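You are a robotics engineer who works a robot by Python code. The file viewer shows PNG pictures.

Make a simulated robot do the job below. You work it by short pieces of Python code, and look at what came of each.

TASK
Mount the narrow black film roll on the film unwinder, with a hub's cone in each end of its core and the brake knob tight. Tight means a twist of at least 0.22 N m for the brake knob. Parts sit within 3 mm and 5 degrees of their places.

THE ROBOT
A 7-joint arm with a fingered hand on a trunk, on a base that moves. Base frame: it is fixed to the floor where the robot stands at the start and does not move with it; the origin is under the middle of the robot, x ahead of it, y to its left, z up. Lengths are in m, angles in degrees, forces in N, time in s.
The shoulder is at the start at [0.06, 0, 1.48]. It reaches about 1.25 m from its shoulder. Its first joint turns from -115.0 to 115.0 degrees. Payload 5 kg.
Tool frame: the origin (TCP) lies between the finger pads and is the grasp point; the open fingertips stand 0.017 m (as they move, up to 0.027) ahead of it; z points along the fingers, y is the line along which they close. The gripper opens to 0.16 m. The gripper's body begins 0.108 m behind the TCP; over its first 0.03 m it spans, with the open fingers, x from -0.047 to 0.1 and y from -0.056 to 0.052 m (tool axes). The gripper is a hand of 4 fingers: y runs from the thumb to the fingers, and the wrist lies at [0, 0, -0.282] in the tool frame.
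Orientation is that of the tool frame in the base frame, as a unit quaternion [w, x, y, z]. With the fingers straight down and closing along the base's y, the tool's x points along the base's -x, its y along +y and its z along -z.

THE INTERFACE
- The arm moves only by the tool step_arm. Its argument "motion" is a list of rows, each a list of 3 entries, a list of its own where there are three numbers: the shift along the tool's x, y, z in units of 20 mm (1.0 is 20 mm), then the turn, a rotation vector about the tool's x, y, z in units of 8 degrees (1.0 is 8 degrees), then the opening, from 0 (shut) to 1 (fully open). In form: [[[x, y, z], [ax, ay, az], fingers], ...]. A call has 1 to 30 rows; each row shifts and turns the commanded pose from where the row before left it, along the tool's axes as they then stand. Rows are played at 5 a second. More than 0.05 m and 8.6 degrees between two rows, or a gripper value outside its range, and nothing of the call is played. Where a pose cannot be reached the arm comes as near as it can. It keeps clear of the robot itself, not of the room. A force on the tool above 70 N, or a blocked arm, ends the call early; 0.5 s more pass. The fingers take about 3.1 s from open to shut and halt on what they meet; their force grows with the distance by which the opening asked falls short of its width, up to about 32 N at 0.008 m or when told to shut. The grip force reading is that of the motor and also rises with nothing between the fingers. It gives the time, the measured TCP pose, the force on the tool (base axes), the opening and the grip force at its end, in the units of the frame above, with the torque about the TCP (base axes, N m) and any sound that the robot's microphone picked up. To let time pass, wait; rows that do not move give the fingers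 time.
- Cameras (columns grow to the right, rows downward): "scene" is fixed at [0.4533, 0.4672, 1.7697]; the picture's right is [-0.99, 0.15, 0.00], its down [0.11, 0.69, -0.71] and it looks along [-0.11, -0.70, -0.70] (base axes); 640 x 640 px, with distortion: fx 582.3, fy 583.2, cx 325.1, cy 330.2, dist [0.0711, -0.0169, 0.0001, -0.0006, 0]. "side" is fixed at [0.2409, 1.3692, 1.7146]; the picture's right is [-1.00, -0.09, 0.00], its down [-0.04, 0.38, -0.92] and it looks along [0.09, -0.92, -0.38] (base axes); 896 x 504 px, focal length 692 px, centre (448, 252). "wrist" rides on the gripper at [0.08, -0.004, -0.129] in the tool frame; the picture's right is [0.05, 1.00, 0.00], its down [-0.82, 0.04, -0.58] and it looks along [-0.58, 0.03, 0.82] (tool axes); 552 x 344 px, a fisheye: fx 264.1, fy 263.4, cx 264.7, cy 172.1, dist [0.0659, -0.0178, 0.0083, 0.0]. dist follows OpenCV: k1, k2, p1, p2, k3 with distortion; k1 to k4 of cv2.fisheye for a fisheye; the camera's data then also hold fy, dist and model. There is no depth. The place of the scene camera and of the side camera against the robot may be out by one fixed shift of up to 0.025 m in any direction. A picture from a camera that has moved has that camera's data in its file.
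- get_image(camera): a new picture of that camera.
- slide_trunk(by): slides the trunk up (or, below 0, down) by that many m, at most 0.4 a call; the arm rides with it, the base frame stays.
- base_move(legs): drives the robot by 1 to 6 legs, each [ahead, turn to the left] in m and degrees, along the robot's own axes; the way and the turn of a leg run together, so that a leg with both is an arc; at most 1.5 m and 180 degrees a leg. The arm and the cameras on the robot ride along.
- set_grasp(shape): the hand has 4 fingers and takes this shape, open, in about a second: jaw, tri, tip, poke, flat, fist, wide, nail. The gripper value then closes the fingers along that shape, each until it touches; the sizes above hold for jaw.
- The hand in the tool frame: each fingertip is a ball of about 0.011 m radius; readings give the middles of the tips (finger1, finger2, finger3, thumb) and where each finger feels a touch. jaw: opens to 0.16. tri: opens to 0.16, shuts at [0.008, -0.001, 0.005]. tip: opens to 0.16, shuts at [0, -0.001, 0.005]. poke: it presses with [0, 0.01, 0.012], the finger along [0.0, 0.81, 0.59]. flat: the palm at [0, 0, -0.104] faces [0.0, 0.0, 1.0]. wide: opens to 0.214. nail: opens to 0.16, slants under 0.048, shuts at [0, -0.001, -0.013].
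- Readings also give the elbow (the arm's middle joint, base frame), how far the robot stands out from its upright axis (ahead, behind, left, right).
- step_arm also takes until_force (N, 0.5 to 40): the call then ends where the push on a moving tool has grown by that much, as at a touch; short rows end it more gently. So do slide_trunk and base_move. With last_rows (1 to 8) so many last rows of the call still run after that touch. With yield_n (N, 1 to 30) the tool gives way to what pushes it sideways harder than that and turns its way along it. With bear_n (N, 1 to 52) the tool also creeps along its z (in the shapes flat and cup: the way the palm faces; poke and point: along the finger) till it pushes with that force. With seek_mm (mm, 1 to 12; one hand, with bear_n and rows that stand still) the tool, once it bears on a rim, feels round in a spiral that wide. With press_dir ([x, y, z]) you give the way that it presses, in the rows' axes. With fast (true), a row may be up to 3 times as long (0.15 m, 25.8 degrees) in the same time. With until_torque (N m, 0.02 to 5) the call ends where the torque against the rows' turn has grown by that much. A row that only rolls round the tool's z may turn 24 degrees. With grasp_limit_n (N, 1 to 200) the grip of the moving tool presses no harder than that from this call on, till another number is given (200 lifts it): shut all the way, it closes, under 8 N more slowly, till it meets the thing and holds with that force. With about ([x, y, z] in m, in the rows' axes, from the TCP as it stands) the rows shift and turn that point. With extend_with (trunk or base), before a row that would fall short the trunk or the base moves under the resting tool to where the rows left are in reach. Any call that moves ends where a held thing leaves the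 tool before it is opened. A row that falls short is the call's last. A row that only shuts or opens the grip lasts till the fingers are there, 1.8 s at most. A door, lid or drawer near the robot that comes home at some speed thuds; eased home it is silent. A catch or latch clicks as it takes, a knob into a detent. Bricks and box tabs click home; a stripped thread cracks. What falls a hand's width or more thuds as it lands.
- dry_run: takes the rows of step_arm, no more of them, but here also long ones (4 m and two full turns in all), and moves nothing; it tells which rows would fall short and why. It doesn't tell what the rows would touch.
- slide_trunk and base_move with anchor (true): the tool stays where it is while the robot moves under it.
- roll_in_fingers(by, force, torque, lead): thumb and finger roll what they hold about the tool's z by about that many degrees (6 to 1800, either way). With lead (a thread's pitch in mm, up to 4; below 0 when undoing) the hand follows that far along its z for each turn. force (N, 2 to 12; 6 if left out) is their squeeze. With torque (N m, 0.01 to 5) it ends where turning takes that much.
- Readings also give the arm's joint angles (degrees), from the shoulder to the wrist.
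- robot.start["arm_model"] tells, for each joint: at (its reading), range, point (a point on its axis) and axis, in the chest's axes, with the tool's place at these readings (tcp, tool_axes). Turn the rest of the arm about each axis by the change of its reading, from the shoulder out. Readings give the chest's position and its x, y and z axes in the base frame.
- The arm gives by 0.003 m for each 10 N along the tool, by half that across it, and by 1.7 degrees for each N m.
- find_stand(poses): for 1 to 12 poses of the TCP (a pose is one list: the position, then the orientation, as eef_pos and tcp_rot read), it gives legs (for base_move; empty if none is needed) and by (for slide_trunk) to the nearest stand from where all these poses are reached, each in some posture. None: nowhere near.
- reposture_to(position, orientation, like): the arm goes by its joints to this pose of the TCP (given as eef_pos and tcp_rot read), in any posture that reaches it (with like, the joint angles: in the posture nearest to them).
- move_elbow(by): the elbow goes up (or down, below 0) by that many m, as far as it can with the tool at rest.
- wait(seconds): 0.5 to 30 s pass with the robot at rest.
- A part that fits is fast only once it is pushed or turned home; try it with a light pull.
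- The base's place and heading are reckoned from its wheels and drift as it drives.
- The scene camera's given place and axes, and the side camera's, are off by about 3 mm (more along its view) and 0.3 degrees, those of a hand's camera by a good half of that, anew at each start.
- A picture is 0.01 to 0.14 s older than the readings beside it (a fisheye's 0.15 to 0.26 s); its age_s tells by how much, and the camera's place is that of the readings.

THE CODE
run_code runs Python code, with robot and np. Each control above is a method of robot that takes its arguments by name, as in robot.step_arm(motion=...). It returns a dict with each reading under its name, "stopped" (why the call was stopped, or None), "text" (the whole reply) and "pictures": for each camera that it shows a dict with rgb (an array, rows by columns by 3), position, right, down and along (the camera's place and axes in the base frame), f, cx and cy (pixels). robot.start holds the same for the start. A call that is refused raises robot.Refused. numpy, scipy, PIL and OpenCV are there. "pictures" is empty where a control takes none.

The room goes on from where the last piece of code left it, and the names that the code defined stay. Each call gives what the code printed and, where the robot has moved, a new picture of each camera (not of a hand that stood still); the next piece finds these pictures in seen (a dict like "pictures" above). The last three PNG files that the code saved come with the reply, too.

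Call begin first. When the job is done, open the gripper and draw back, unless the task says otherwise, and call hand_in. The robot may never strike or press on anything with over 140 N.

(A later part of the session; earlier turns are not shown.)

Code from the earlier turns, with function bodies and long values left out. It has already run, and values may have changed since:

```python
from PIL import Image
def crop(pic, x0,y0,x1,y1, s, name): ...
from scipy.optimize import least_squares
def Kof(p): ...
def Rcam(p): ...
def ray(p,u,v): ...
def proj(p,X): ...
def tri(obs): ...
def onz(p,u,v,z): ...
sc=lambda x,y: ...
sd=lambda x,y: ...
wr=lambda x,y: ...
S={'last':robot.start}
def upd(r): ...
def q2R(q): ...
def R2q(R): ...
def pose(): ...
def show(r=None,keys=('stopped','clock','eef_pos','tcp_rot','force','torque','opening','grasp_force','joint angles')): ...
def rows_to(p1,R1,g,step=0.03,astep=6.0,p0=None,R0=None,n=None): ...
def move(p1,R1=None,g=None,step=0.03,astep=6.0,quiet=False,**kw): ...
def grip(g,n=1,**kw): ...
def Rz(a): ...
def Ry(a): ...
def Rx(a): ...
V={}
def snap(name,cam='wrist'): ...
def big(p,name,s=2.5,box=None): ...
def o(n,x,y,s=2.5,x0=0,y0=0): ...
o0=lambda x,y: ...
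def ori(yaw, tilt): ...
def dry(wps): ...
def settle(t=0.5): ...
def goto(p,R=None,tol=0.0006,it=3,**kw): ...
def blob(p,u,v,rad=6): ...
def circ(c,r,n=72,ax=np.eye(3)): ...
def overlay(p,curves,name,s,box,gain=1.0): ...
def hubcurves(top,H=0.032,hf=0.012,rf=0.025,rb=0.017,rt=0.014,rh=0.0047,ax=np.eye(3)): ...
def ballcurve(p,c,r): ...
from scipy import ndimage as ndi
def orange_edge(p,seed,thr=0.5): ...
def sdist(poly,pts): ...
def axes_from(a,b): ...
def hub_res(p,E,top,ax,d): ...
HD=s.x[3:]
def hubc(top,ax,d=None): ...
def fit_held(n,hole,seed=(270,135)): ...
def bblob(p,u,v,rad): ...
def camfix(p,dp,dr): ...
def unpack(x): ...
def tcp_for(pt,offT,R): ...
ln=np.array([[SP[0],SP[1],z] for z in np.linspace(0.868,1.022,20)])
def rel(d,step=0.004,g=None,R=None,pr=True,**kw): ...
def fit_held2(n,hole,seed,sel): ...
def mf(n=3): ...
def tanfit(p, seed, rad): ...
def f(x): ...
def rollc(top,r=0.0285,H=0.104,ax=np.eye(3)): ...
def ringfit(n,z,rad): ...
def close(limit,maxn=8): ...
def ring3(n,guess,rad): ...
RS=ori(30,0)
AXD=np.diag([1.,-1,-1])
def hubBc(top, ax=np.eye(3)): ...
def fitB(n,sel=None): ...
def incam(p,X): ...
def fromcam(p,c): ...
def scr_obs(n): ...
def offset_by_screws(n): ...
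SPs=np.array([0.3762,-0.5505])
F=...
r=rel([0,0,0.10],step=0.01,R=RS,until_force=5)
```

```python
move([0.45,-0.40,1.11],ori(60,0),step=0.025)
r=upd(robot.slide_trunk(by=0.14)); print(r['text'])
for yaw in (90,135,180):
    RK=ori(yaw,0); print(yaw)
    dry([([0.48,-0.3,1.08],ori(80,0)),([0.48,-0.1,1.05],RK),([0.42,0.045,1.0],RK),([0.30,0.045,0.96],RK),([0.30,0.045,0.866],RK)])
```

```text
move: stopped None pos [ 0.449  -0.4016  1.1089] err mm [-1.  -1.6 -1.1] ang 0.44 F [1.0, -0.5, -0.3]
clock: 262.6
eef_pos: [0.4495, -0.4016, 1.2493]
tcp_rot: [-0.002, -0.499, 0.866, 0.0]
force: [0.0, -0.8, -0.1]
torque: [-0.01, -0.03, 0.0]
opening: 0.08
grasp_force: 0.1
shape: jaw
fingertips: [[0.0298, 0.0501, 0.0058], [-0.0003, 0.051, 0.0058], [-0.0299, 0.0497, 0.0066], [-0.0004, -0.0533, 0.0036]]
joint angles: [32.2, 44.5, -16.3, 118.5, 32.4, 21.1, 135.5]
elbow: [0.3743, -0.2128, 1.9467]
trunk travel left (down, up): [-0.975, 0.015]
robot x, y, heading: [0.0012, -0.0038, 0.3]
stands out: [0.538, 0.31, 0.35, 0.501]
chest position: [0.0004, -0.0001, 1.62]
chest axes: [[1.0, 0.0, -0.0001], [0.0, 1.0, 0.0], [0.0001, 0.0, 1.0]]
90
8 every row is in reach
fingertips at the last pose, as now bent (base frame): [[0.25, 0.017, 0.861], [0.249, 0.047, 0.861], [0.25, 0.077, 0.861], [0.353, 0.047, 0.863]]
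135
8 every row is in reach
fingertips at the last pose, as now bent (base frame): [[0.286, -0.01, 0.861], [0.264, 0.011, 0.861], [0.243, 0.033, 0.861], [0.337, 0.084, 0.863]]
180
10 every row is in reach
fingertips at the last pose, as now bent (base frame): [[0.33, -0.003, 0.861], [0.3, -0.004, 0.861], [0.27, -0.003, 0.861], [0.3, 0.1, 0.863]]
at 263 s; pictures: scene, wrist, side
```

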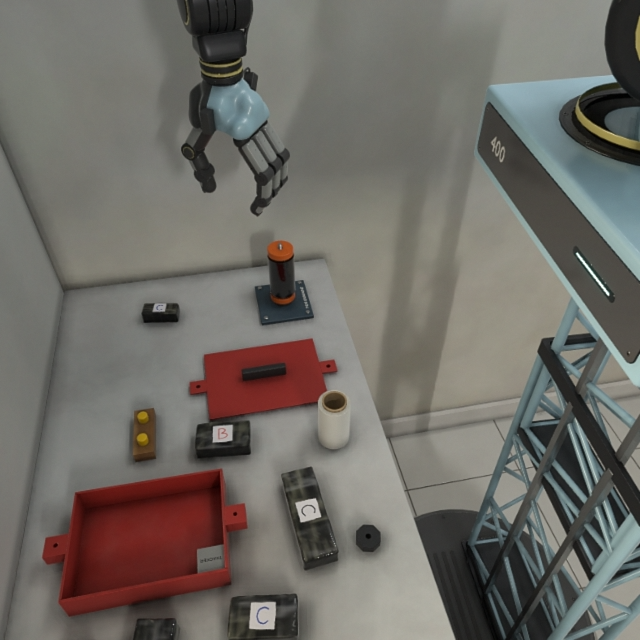

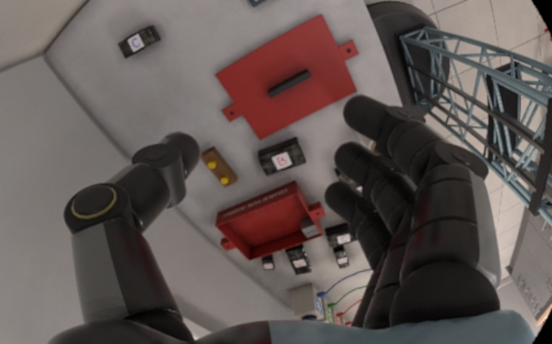

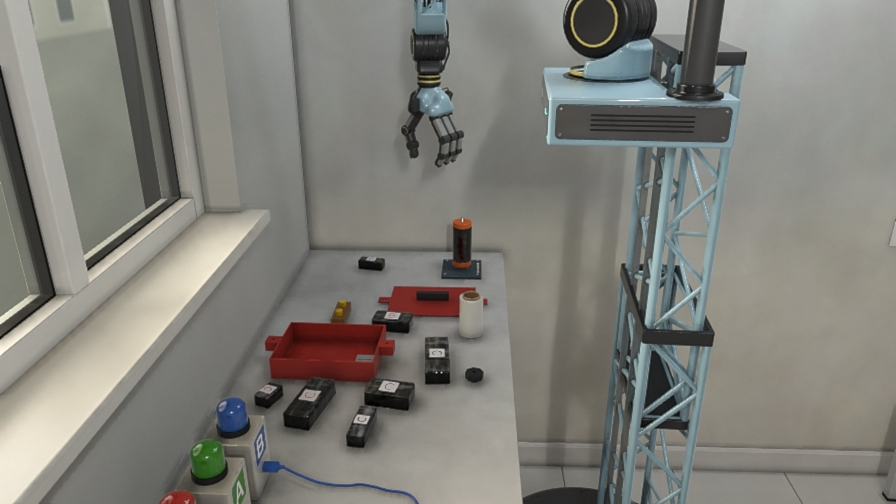

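```python
RK=ori(180,0)
move([0.48,-0.3,1.08],ori(90,0),step=0.025); 
move([0.48,-0.1,1.05],ori(170,0),step=0.025); show()
goto([0.42,0.045,0.98],RK,step=0.02,it=1); snap('k1')
goto([0.30,0.045,0.94],RK,step=0.015,it=1); snap('k2'); print(S['last']['text'])
big(V['k1'],'a.png');big(V['k2'],'b.png')
```

```text
move: stopped None pos [ 0.4796 -0.2999  1.0797] err mm [-0.4  0.1 -0.3] ang 0.36 F [-0.2, 0.1, -0.3]
move: stopped None pos [ 0.4815 -0.0995  1.0526] err mm [1.5 0.5 2.6] ang 0.39 F [0.2, 0.3, -0.1]
{'stopped': None, 'clock': 267.9, 'eef_pos': [0.4815, -0.0995, 1.0526], 'tcp_rot': [0.001, 0.996, -0.086, 0.003], 'force': [0.2, 0.3, -0.1], 'torque': [0.01, 0.03, 0.0], 'opening': 0.08, 'grasp_force': 0.0, 'joint angles': [13.4, 64.7, 0.0, 125.5, -0.1, -10.5, 86.7]}
goto [0.4199 0.0451 0.9802] err [-0.1  0.1  0.2] n 0 F [0.16, -0.05, 0.09] J [-4.6, 75.3, 2.2, 126.6, 5.9, -22.1, 89.8]
goto [0.3006 0.0454 0.939 ] err [ 0.6  0.4 -1. ] n 0 F [-0.32, -0.34, 0.03] J [-5.5, 85.7, 3.2, 133.5, 5.2, -39.4, 91.8]
clock: 275.3
eef_pos: [0.3006, 0.0454, 0.939]
tcp_rot: [0.0, 1.0, 0.0, 0.001]
force: [-0.7, 0.0, 0.0]
mean force: [-0.32, -0.34, 0.03]
torque: [0.0, 0.0, -0.01]
opening: 0.08
grasp_force: 0.0
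shape: jaw
fingertips: [[0.0298, 0.0501, 0.0058], [-0.0003, 0.051, 0.0058], [-0.0299, 0.0497, 0.0066], [-0.0004, -0.0533, 0.0036]]
joint angles: [-5.5, 85.7, 3.2, 133.5, 5.2, -39.4, 91.8]
elbow: [0.5574, 0.0499, 1.604]
trunk travel left (down, up): [-0.965, 0.025]
robot x, y, heading: [0.0012, -0.0038, 0.3]
stands out: [0.645, 0.31, 0.35, 0.35]
chest position: [-0.0002, 0.0001, 1.6087]
chest axes: [[1.0, 0.0, -0.0001], [0.0, 1.0, -0.0001], [0.0001, 0.0001, 1.0]]
at 275 s; pictures: scene, wrist, side, a.png, b.png
```

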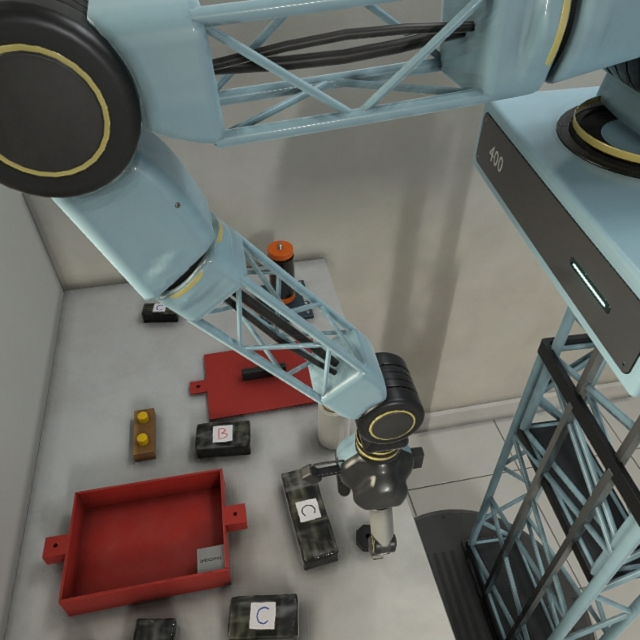

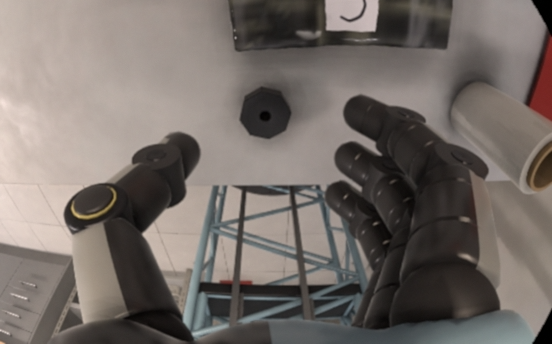

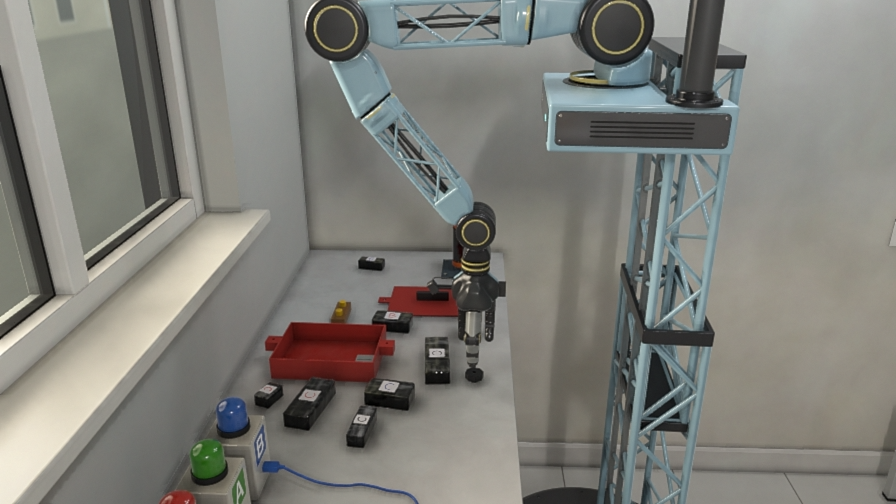

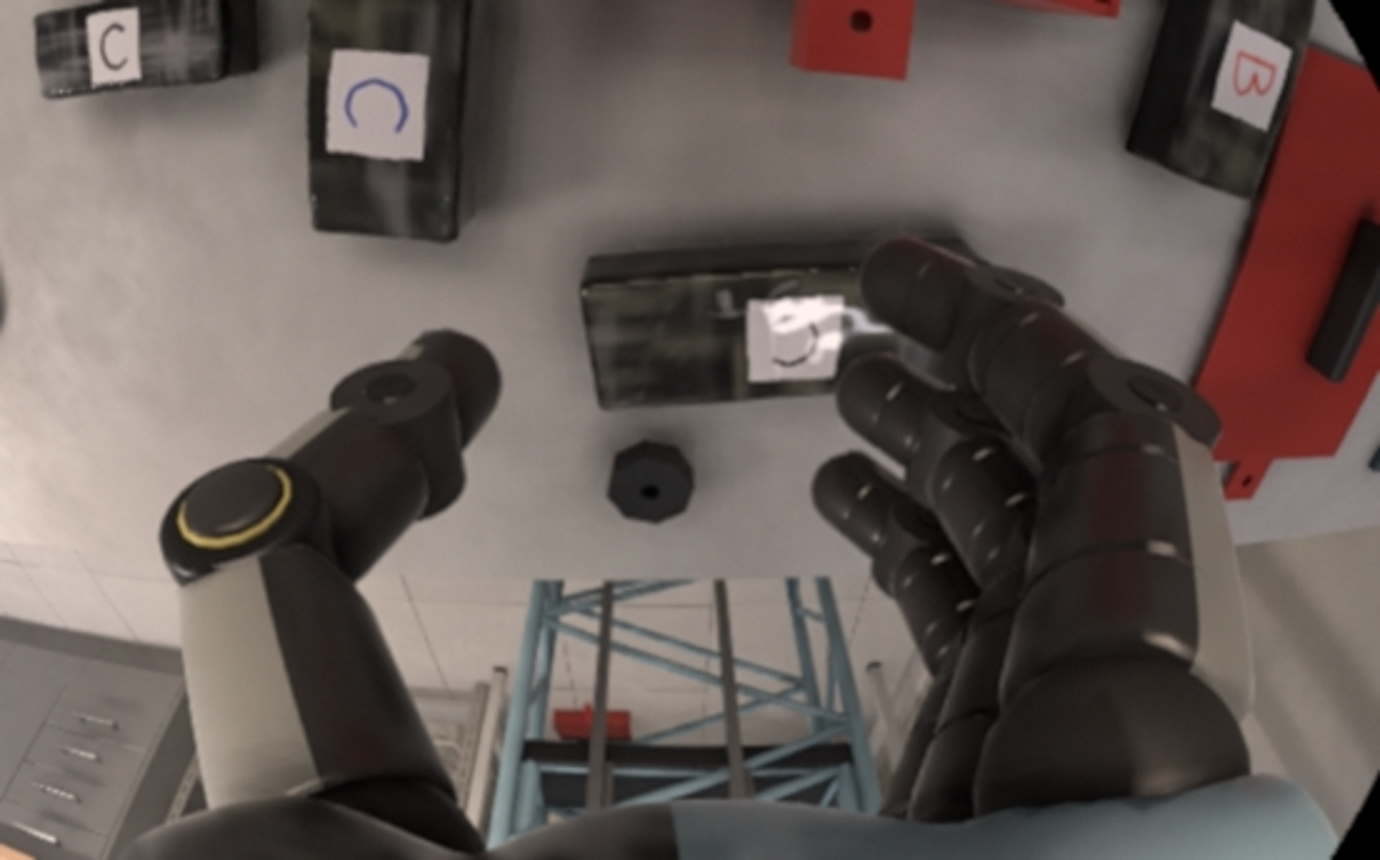

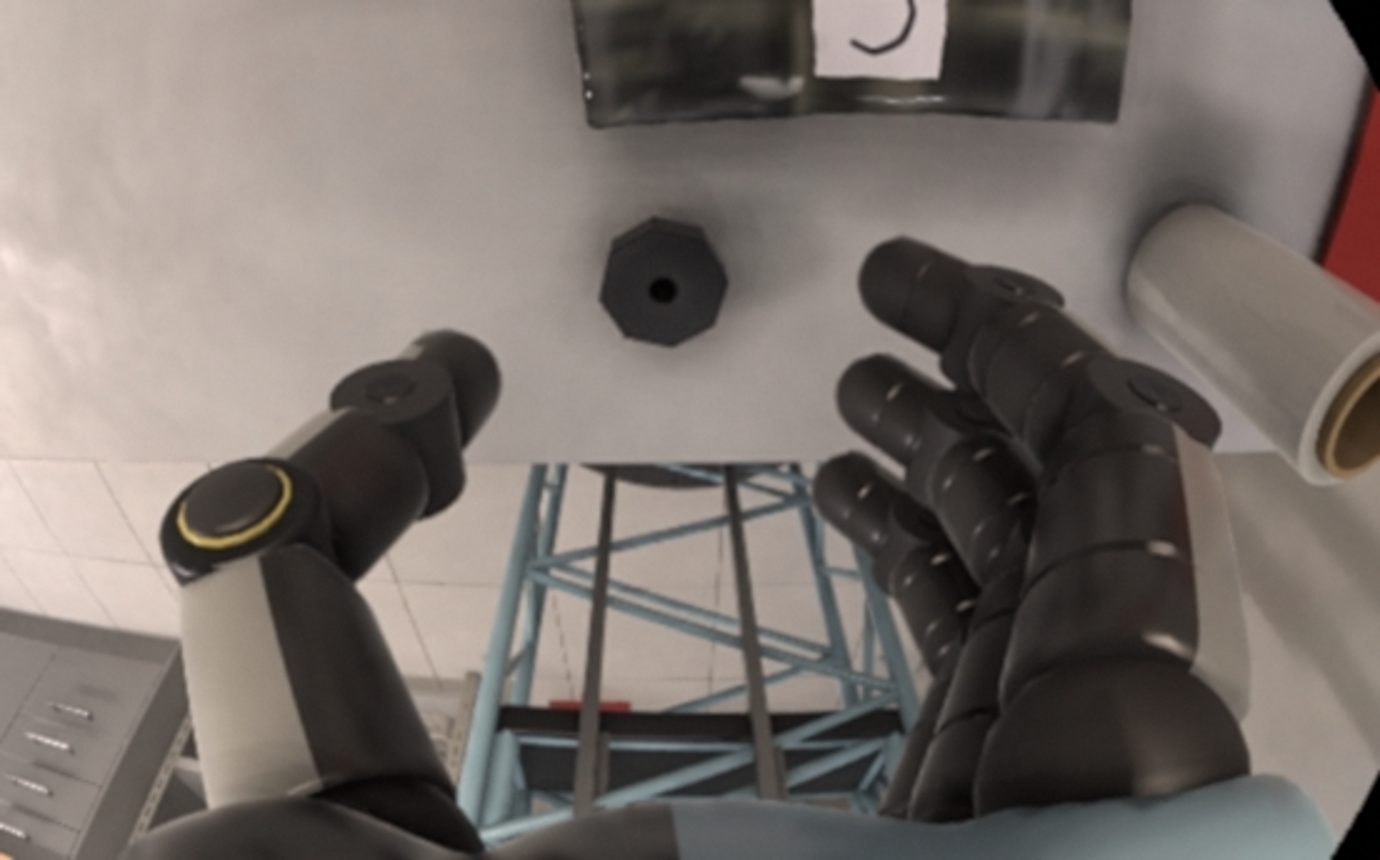

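```python
def dark_edge(p,c,rad):
    im=p['rgb'].astype(float).mean(2); pts=[]
    for a in np.linspace(0,2*np.pi,120,endpoint=False):
        s=np.linspace(rad*0.6,rad*1.45,70); xs=c[0]+s*np.cos(a); ys=c[1]+s*np.sin(a)
        w=ndi.map_coordinates(im,[ys,xs],order=1); g=np.gradient(ndi.gaussian_filter1d(w,2)); k=np.argmax(g)
        if g[k]>0.8: pts.append((xs[k],ys[k]))
    return np.array(pts)
def octa(c,r,ang,ax=np.eye(3)):
    a=np.radians(ang+45*np.arange(9)); return np.array(c)+r*(np.outer(np.cos(a),ax[:,0])+np.outer(np.sin(a),ax[:,1]))
KE={'k1':dark_edge(V['k1'],(260,192),16),'k2':dark_edge(V['k2'],(265,112.5),25)}
KH={'k1':np.array(blob(V['k1'],259.5,196,5)),'k2':np.array(blob(V['k2'],264.7,115.7,8))}
def f(x):
    res=[]
    for n in KE:
        res+=[sdist(np.vstack([proj(V[n],octa(x[:3],x[3],x[4])),proj(V[n],octa(x[:3]-[0,0,x[5]],x[3],x[4]))]),KE[n]),4*(proj(V[n],x[:3])-KH[n])]
    return np.concatenate(res)
s=least_squares(f,[0.30,0.045,0.872,0.02,-8,0.012],x_scale=[.001]*4+[1,.001],loss='soft_l1',f_scale=0.4); print(s.x,np.sqrt(np.mean(s.fun**2))); KN=s.x.copy()
W=Image.new('RGB',(1600,800))
for i,(n,b) in enumerate([('k1',(235,167,285,217)),('k2',(225,72,305,152))]):
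    W.paste(overlay(V[n],[octa(KN[:3],KN[3],KN[4]),octa(KN[:3]-[0,0,KN[5]],KN[3],KN[4]),circ(KN[:3],0.004)],None,800/(b[2]-b[0]),b,2.2),(800*i,0))
W.save('a.png')
overlay(V['sd7'],[],'b.png',20,(455,355,495,395),2)
```

```text
[ 0.299   0.0456  0.8736  0.0207 10.9988  0.0133] 0.4627147909815284
at 275 s; pictures: a.png, b.png
```

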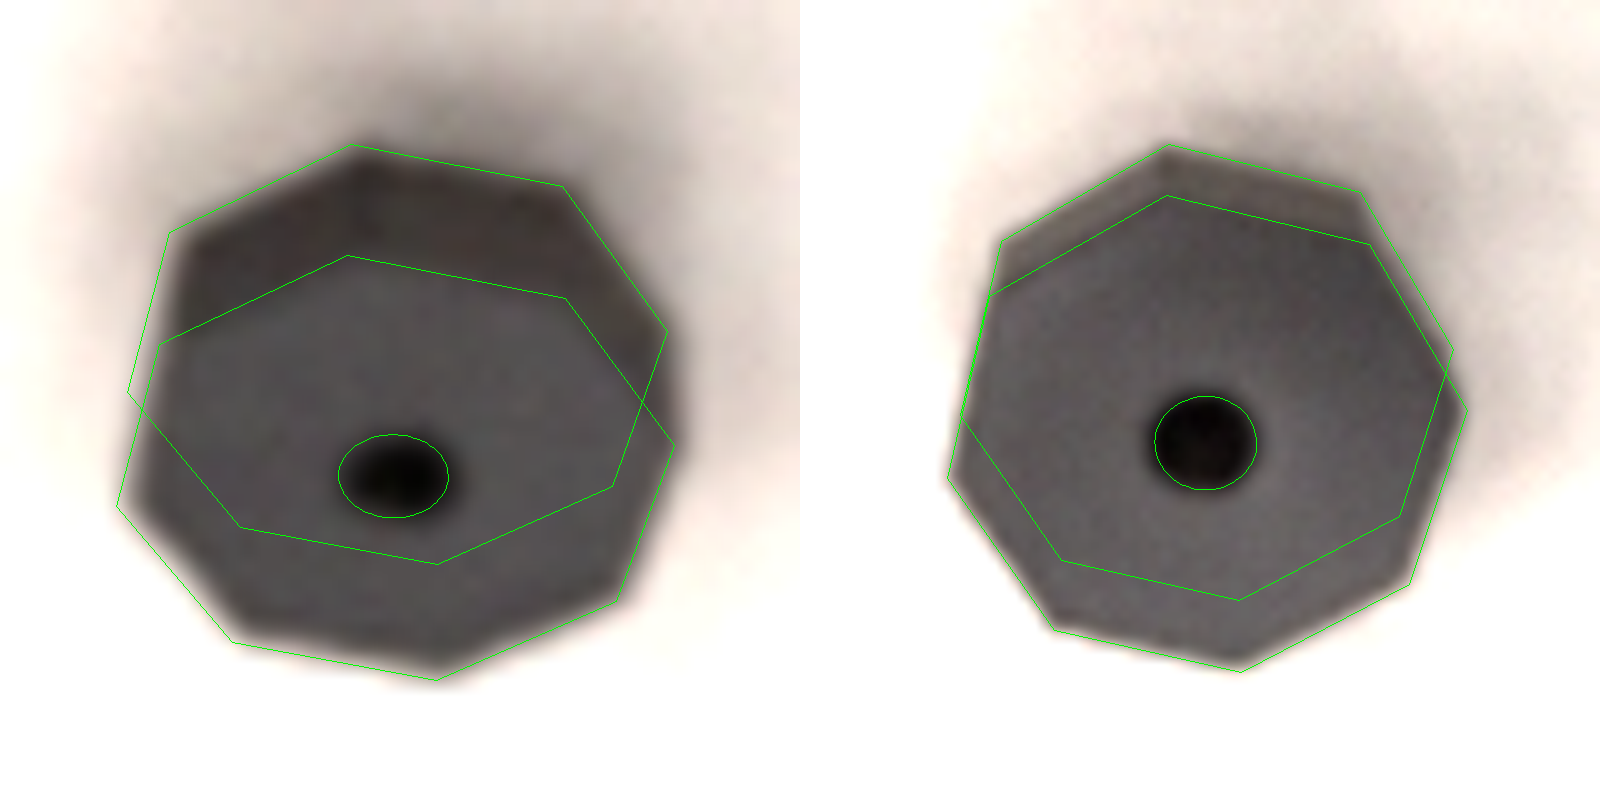

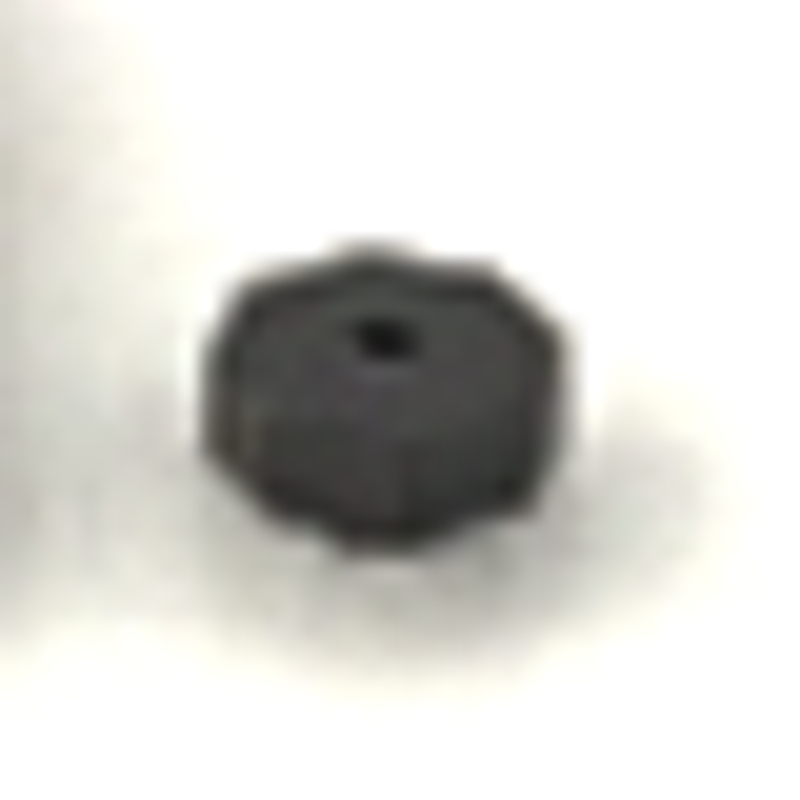

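```python
upd(robot.set_grasp(shape='tip')); S['g']=0.4
RK=ori(168.5,0)
goto([0.299,0.0456,0.905],RK,step=0.01,it=2); snap('k3')
def fitK(n,guess,ang,free=False,sel=None):
    p=V[n]; t,R=p['tcp']; L=np.linalg.norm(guess-p['position']); c=proj(p,guess)
    h=np.array(blob(p,*c,0.0043*264/L+4)); h=np.array(blob(p,*h,0.0043*264/L+2.5))
    e=dark_edge(p,h-[0,0.003*264/L],0.0205*264/L)
    if sel: e=e[sel(e-h)]
    def g(x):
        ax=axes_from(x[4],x[5]); top=x[:3]
        return np.concatenate([sdist(np.vstack([proj(p,octa(top,KN[3],x[3],ax)),proj(p,octa(top-KN[5]*ax[:,2],KN[3],x[3],ax))]),e),4*(proj(p,top)-h),x[4:]*(0.1 if free else 20),[(x[2]-guess[2])*(300 if free else 3000)]])
    s=least_squares(g,[*guess,ang,0,0],x_scale=[.001]*3+[1,1,1],loss='soft_l1',f_scale=0.4)
    print(n,s.x,round(np.sqrt(np.mean(s.fun**2)),2),'tool',R.T@(s.x[:3]-t),'hole',h); return s.x
def knobc(x):
    ax=axes_from(x[4],x[5]); return [octa(x[:3],KN[3],x[3],ax),octa(x[:3]-KN[5]*ax[:,2],KN[3],x[3],ax),circ(x[:3],0.004,ax=ax)]
x=fitK('k3',KN[:3],11)
p,R=pose(); tg=np.array([x[0],x[1],0.872])-0.001*RK[:,1]
r=rel(tg-p,step=0.004,R=RK,until_force=5); settle(); snap('k4'); x=fitK('k4',KN[:3],11)
overlay(V['k4'],knobc(x),'a.png',6,(170,90,370,210),1.6)
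```

```text
goto [0.299  0.0459 0.9027] err [ 0.   0.3 -2.3] n 1 F [-0.04, 0.14, -0.45] J [-1.7, 89.8, 5.4, 129.6, 8.9, -39.7, 96.1]
k3 [ 0.2989  0.0457  0.8736 11.019  -0.0006  0.0007] 0.23 tool [-0.0001  0.0001  0.0291] hole [265.5152 133.3978]
rel: stopped None pos [0.2989, 0.0457, 0.8742] F [-0.2, 0.5, -0.1] T [-0.01, 0.02, -0.03] open 0.0642 0.1
k4 [ 0.3002  0.046   0.8733 10.645   0.      0.0002] 0.24 tool [ 0.0012 -0.0004  0.0006] hole [267.9735 157.8386]
at 283 s; pictures: scene, wrist, side, a.png
```

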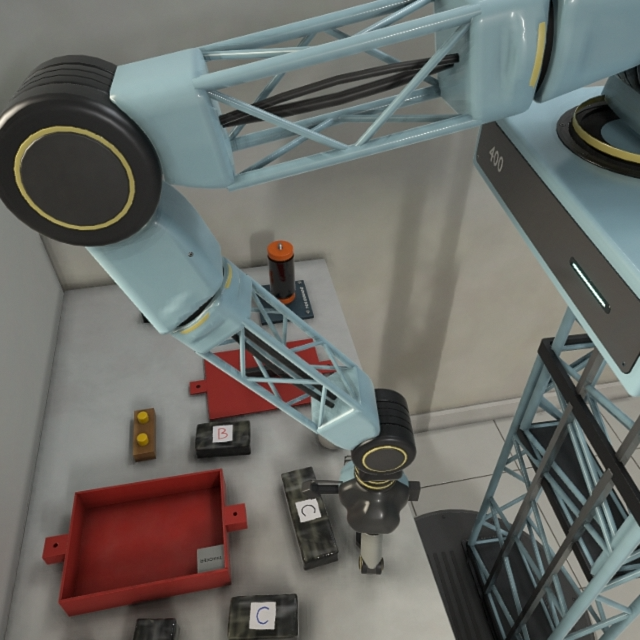

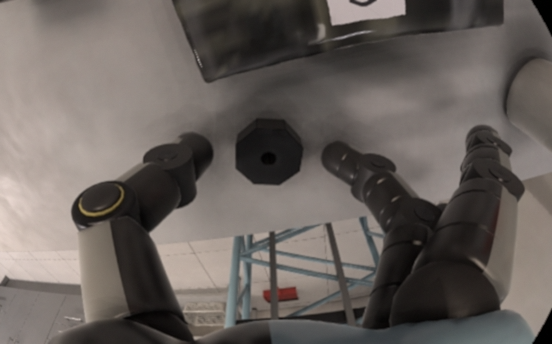

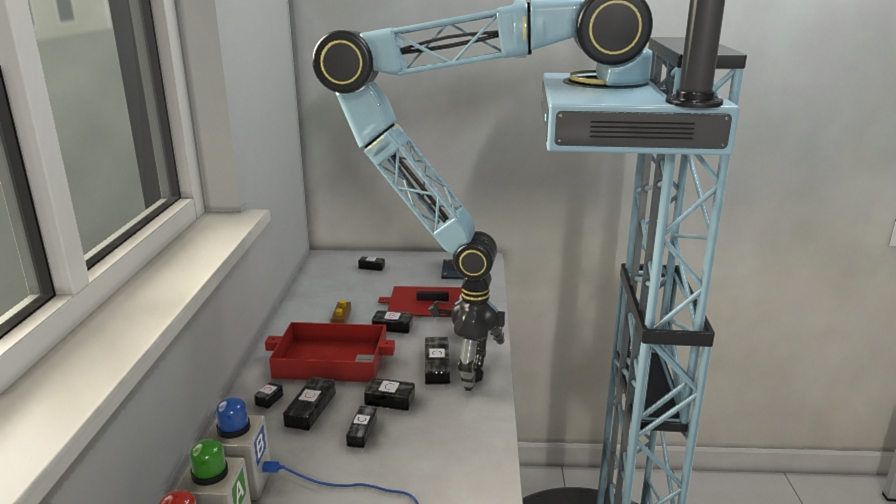

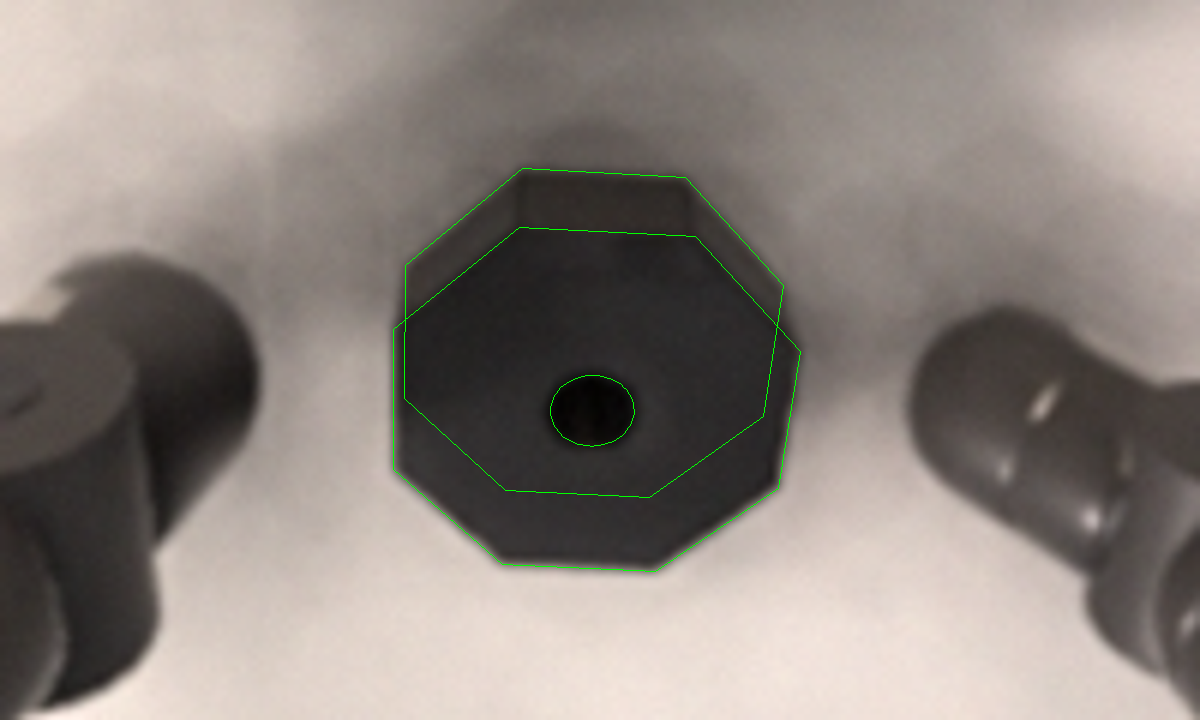

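```python
rel([0.0006,0,-0.002],R=RK,step=0.001); settle(); snap('k5'); x5=fitK('k5',KN[:3],11)
r=close(20); print(r['text']); snap('k6')
r=rel([0,0,0.03],step=0.006,R=RK); r=settle(); print(r['eef_pos'],r.get('mean force'),r['opening']); snap('k7')
sel=lambda d: np.abs(d[:,1]+5)>20
W=Image.new('RGB',(1800,720))
for i,n in enumerate(['k5','k6','k7']):
    g=KN[:3]+[0,0,V[n]['position'][2]-V['k5']['position'][2] if n=='k7' else 0]
    x=fitK(n,g,11,free=True,sel=sel); W.paste(overlay(V[n],knobc(x),None,6,(218,90,318,210),2.0),(600*i,0))
W.save('a.png')
```

```text
rel: stopped None pos [0.2989, 0.0461, 0.8728] F [0.0, -0.2, 0.7] T [-0.02, 0.02, 0.01] open 0.0642 0.0
k5 [ 0.2994  0.0456  0.8736 10.7077  0.      0.0001] 0.2 tool [ 0.0004  0.0004 -0.0008] hole [268.3096 159.8572]
clock: 287.5
eef_pos: [0.2992, 0.0461, 0.8728]
tcp_rot: [0.002, 0.995, -0.097, 0.0]
force: [-0.2, 0.1, -0.5]
mean force: [0.24, 0.51, -0.21]
torque: [0.0, -0.01, 0.02]
opening: 0.0349
grasp_force: 19.5
shape: tip
fingertips: [[0.0296, 0.094, 0.0038], [-0.0001, 0.0272, 0.0058], [-0.0303, 0.0951, 0.0041], [0.0008, -0.029, 0.0039]]
touch: [-, [0.0001, 0.019, 0.0054], -, [0.0, -0.0199, 0.0034]]
joint angles: [-1.6, 93.3, 5.4, 125.5, 8.9, -39.1, 95.5]
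elbow: [0.5573, 0.0193, 1.5393]
joints allow a turn about the tool's z of: [110.0, -140.0]
trunk travel left (down, up): [-0.965, 0.025]
robot x, y, heading: [0.0012, -0.0038, 0.3]
stands out: [0.638, 0.31, 0.35, 0.35]
chest position: [-0.0002, 0.0, 1.6087]
chest axes: [[1.0, 0.0, -0.0001], [0.0, 1.0, -0.0001], [0.0001, 0.0001, 1.0]]
rel: stopped None pos [0.299, 0.0469, 0.9017] F [0.3, 0.5, -0.2] T [0.03, 0.03, 0.0] open 0.0349 19.6
[0.2992, 0.047, 0.9013] [0.17, 0.07, -0.68] 0.0349
k5 [ 0.2994  0.0458  0.8734 11.11   -0.6455  0.4413] 0.15 tool [ 0.0003  0.0003 -0.0006] hole [268.3096 159.8572]
k6 [ 0.2992  0.0462  0.8739 11.9294 -0.7744  1.0826] 0.18 tool [-0.     -0.0001 -0.0011] hole [267.5349 160.7188]
k7 [ 0.2995  0.0468  0.9035 11.6319 -0.7309  1.1567] 0.18 tool [ 0.0003  0.0002 -0.0022] hole [267.4578 160.6893]
at 289 s; pictures: scene, wrist, side, a.png
```

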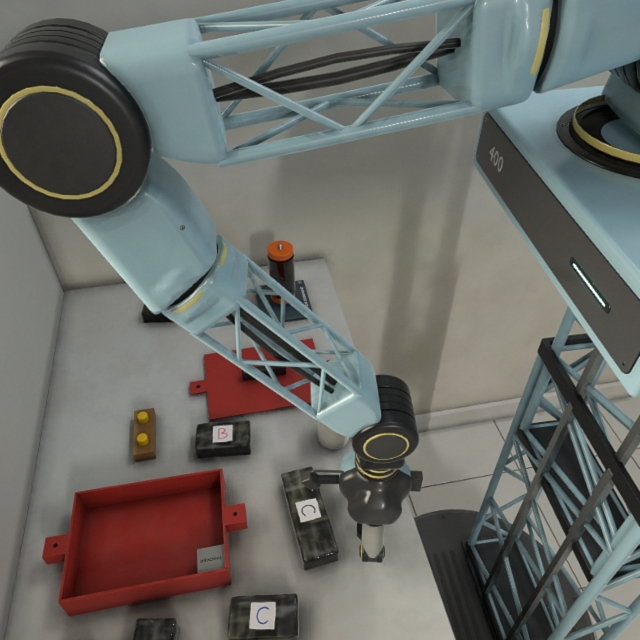

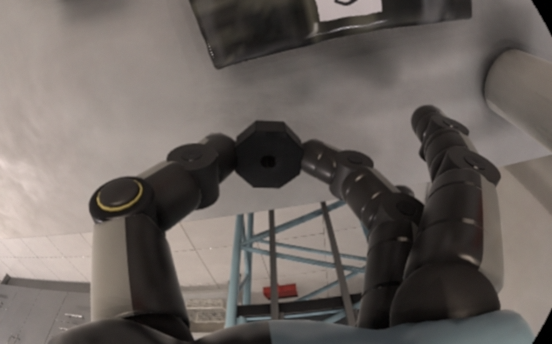

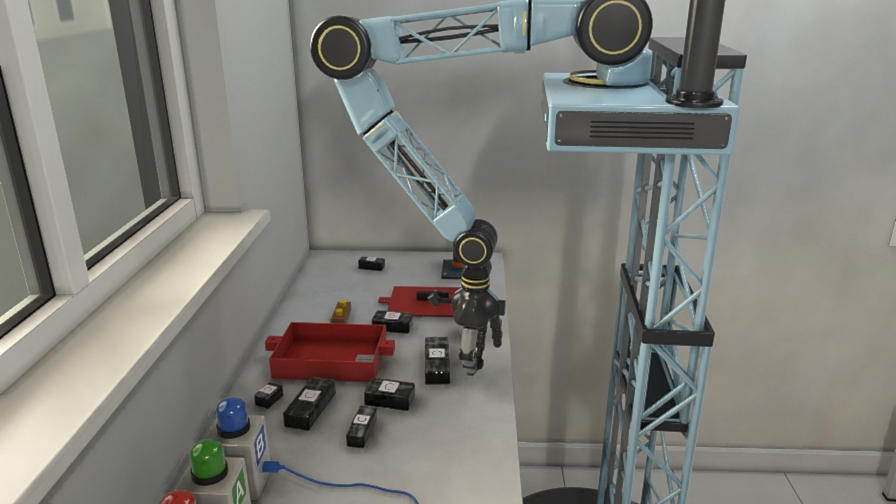

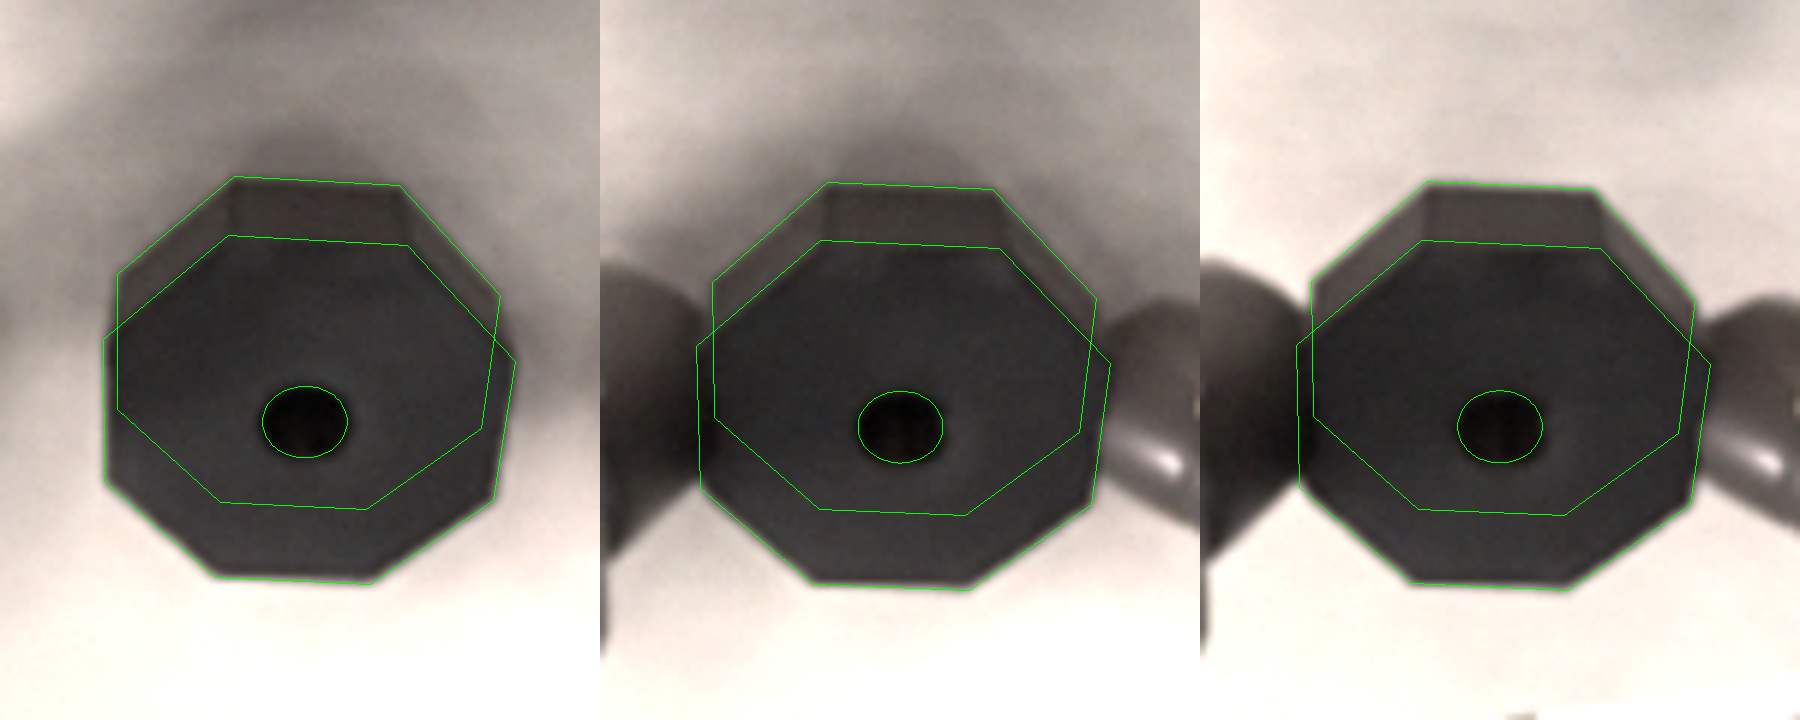

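```python
p6=V['k6']; topK=onz(p6,267.5,160.7,0.8737); cK_top=incam(p6,topK); cK_bot=incam(p6,topK-[0,0,0.0235])
RT=ori(300,0)
wps=[([0.30,0.046,0.96],RK),([0.42,0.045,1.0],RK),([0.48,-0.1,1.06],RK),([0.48,-0.3,1.11],ori(200,0)),([0.45,-0.42,1.11],RT),([0.376,-0.55,1.11],RT),([0.376,-0.55,1.03],RT)]
dry(wps+[([0.376,-0.55,1.03],ori(170,0)),([0.376,-0.55,1.03],ori(30,0))])
for p_,R_ in wps[:5]:
    r=move(p_,R_,step=0.02); print(r['joint angles'],r['opening'])
    if r['stopped']: break
```

```text
22 every row is in reach
fingertips at the last pose, as now bent (base frame): [[0.302, -0.484, 1.026], [0.362, -0.527, 1.024], [0.354, -0.453, 1.026], [0.389, -0.575, 1.027]]
move: stopped None pos [0.3006 0.0464 0.9618] err mm [0.6 0.4 1.8] ang 0.42 F [-0.1, 0.4, -1.1]
[-0.8, 84.0, 6.3, 135.6, 9.3, -40.1, 95.9] 0.0349
move: stopped None pos [0.4193 0.0453 0.9983] err mm [-0.7  0.3 -1.7] ang 0.43 F [-0.4, 0.9, -1.6]
[-1.9, 73.4, 4.6, 128.3, 12.5, -22.1, 92.8] 0.0349
move: stopped None pos [ 0.4813 -0.1007  1.0605] err mm [ 1.3 -0.7  0.5] ang 0.26 F [-0.4, -0.1, 0.2]
[13.7, 63.8, 0.4, 125.9, 2.8, -9.8, 85.4] 0.0349
move: stopped None pos [ 0.4782 -0.3009  1.1107] err mm [-1.8 -0.9  0.7] ang 0.6 F [-0.2, 0.3, -0.3]
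[37.8, 58.3, 2.1, 118.7, -23.5, 3.6, 56.9] 0.035
move: stopped None pos [ 0.4507 -0.4198  1.1086] err mm [ 0.7  0.2 -1.4] ang 0.25 F [0.3, -0.9, -0.1]
[66.2, 62.7, 22.7, 110.9, -68.8, 21.8, -18.4] 0.0349
at 301 s; pictures: scene, wrist, side
```

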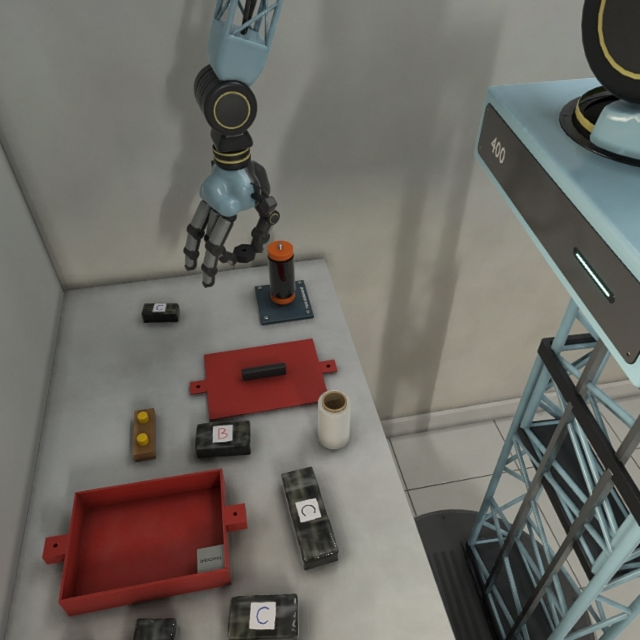

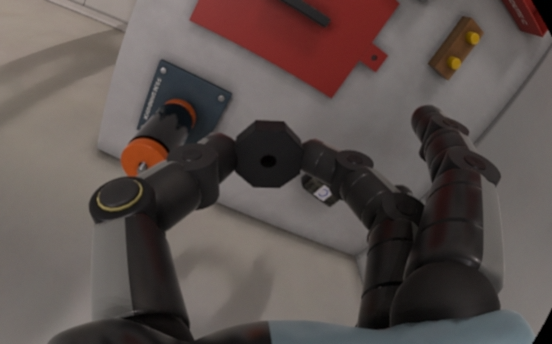

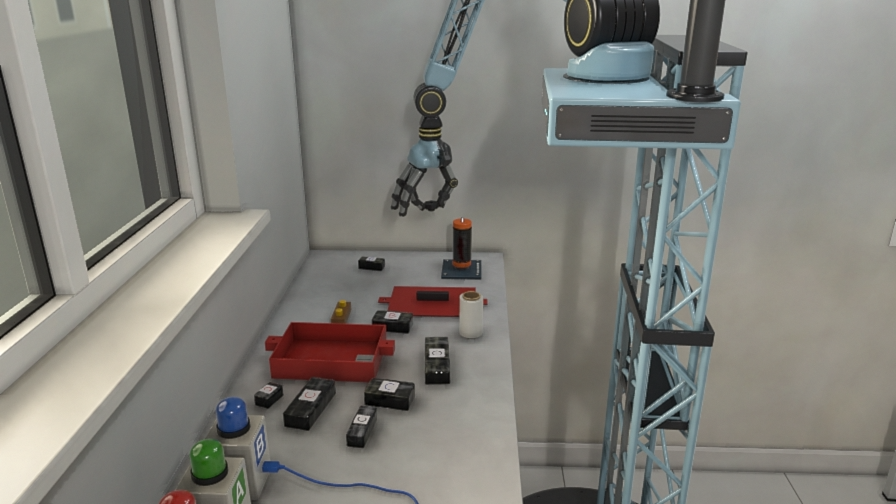

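```python
goto([0.376,-0.550,1.11],RT,step=0.015,it=2); snap('k8'); print(S['last']['text'])
def hubtop(n,sel=None):
    p=V[n]; c=proj(p,np.array([0.376,-0.55,1.0105])+0.02*p['tcp'][1][:,0]); e=orange_edge(p,c)
    if sel: e=e[sel(e)]
    s=least_squares(lambda x: hub_res(p,e,np.array([x[0],x[1],1.0105-HD[0]]),AXD,HD),[0.376,-0.55],x_scale=0.001,loss='cauchy',f_scale=0.4)
    return s.x,len(e),np.median(np.abs(s.fun))
def report(n):
    d,k=offset_by_screws(n); kb=fromcam(V[n],cK_bot); kt=fromcam(V[n],cK_top)
    print(n,'screws',d,k,'spindle',SPs+d,'hub',hubtop(n),'knob bot',kb,'top',kt,'err by screws mm',(kb[:2]-SPs-d)*1000, 'hole px',np.round(blob(V[n],267.5,160.7,9.5),1))
    return SPs+d-kb[:2]
report('k8')
overlay(V['k8'],[ln,fromcam(V['k8'],cK_bot)],'a.png',5,(180,0,357,222),1.4)
```

```text
goto [ 0.3756 -0.5506  1.1093] err [-0.4 -0.6 -0.7] n 1 F [0.27, -0.43, -0.55] J [82.6, 66.9, 28.8, 101.3, -62.4, 29.8, -41.1]
clock: 306.3
eef_pos: [0.3756, -0.5506, 1.1093]
tcp_rot: [-0.001, 0.502, 0.865, 0.003]
force: [-0.2, -0.5, -0.1]
mean force: [0.27, -0.43, -0.55]
torque: [-0.03, 0.0, 0.0]
opening: 0.0349
grasp_force: 20.3
shape: tip
fingertips: [[0.0296, 0.094, 0.0038], [-0.0001, 0.0272, 0.0058], [-0.0302, 0.094, 0.0034], [0.0008, -0.029, 0.0039]]
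touch: [-, [-0.0001, 0.0198, 0.0058], -, [0.0007, -0.0203, 0.004]]
joint angles: [82.6, 66.9, 28.8, 101.3, -62.4, 29.8, -41.1]
elbow: [0.1423, -0.4633, 1.7818]
trunk travel left (down, up): [-0.975, 0.015]
robot x, y, heading: [0.0012, -0.0038, 0.3]
stands out: [0.489, 0.31, 0.35, 0.608]
chest position: [-0.0, -0.0006, 1.6192]
chest axes: [[1.0, 0.0, 0.0], [0.0, 1.0, 0.0003], [0.0, -0.0003, 1.0]]
k8 screws [ 0.0009 -0.0012] 3 spindle [ 0.3771 -0.5517] hub (array([ 0.3764, -0.551 ]), 176, np.float64(0.28658857079435107)) knob bot [ 0.378  -0.5499  1.0877] top [ 0.3781 -0.5499  1.1112] err by screws mm [0.9301 1.8196] hole px [268. 161.]
at 306 s; pictures: scene, wrist, side, a.png
```

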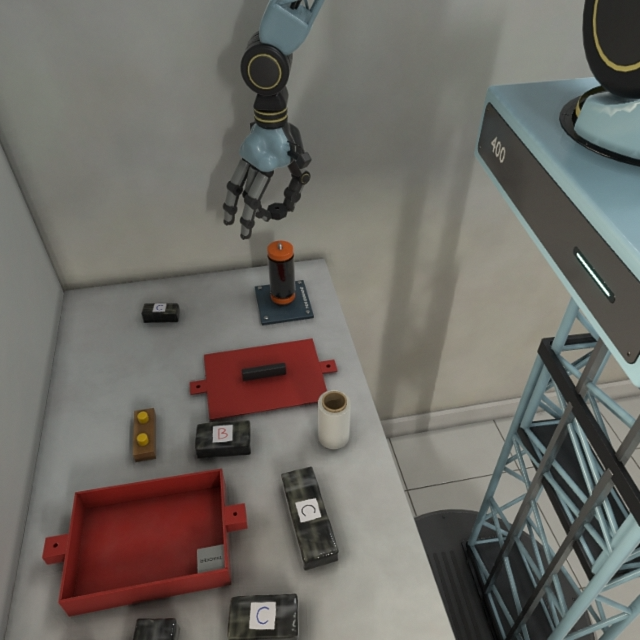

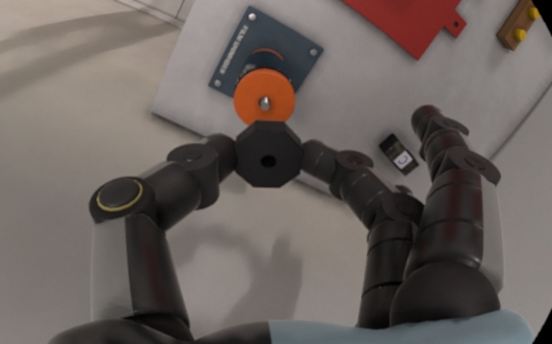

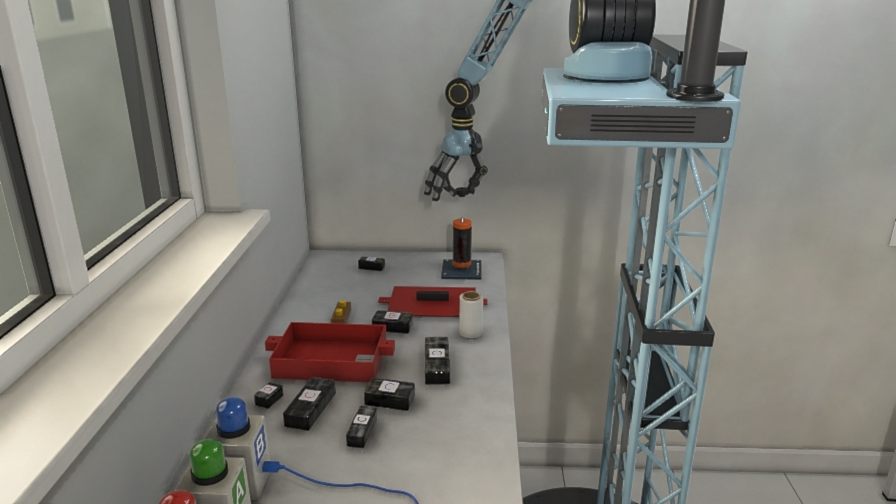

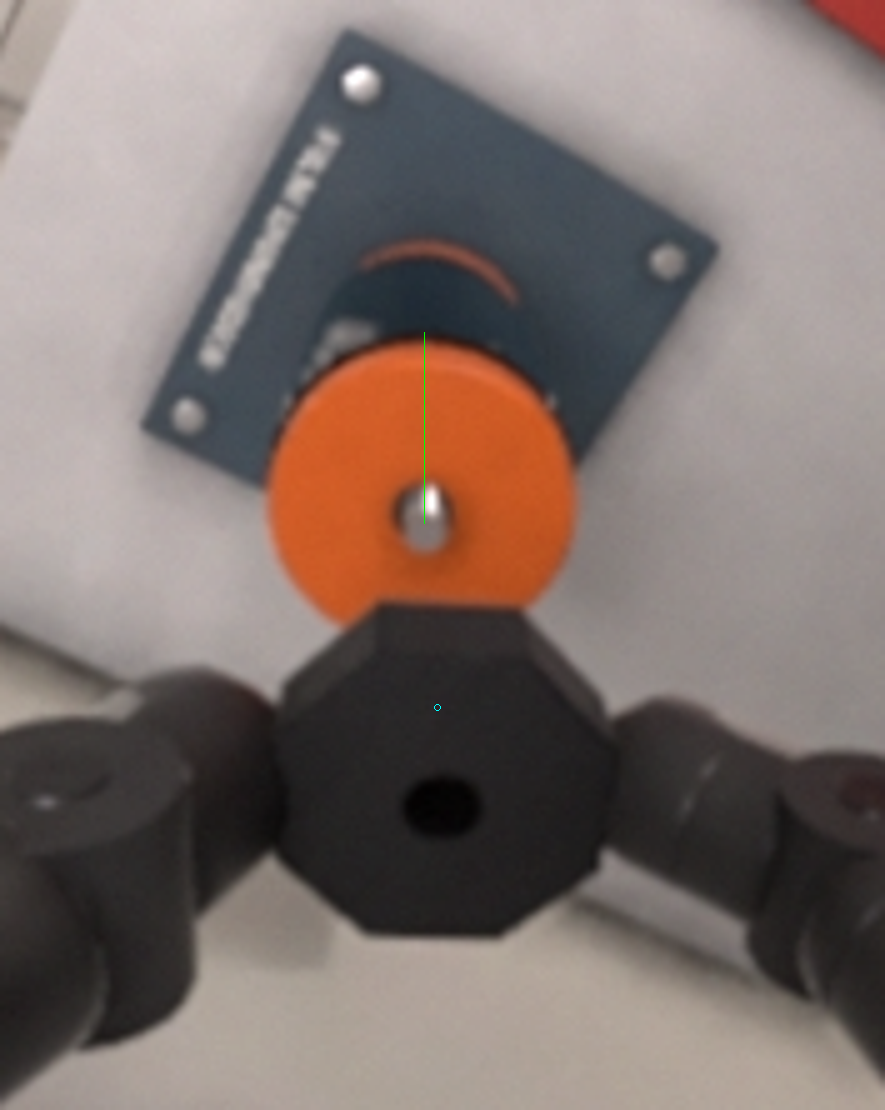

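```python
rel([-0.0009,-0.0017,-0.058],step=0.006,R=RT); settle(); snap('k9'); e=report('k9')
for i in range(3):
    if np.linalg.norm(e)<0.0005: break
    rel([e[0]*0.8,e[1]*0.8,-0.0007],R=RT,until_force=3); settle(); snap('k9'); e=report('k9')
snap('sd8','side'); snap('sc8','scene')
overlay(V['k9'],[ln,fromcam(V['k9'],cK_bot)],'a.png',5,(180,0,357,222),1.4)
big(V['sd8'],'b.png',14,(430,185,495,250)); big(V['sc8'],'c.png',12,(245,200,320,275))
```

```text
rel: stopped None pos [0.3745, -0.5522, 1.0508] F [-0.3, -0.5, 0.1] T [-0.04, 0.0, 0.0] open 0.0349 20.0
k9 screws [ 0.0015 -0.0016] 3 spindle [ 0.3777 -0.5521] hub (array([ 0.3769, -0.5517]), 219, np.float64(0.1979772835007758)) knob bot [ 0.3768 -0.5515  1.03  ] top [ 0.3768 -0.5516  1.0535] err by screws mm [-0.9167  0.5843] hole px [268. 161.]
rel: stopped None pos [0.3747, -0.5521, 1.0508] F [-0.4, 0.2, 0.2] T [0.01, -0.02, 0.03] open 0.0349 19.7
k9 screws [ 0.0012 -0.0008] 3 spindle [ 0.3774 -0.5513] hub (array([ 0.3765, -0.5507]), 218, np.float64(0.2296314364661226)) knob bot [ 0.3775 -0.5509  1.0298] top [ 0.3776 -0.5509  1.0533] err by screws mm [0.0514 0.4882] hole px [268. 161.]
at 310 s; pictures: scene, wrist, side, a.png, b.png, c.png
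```

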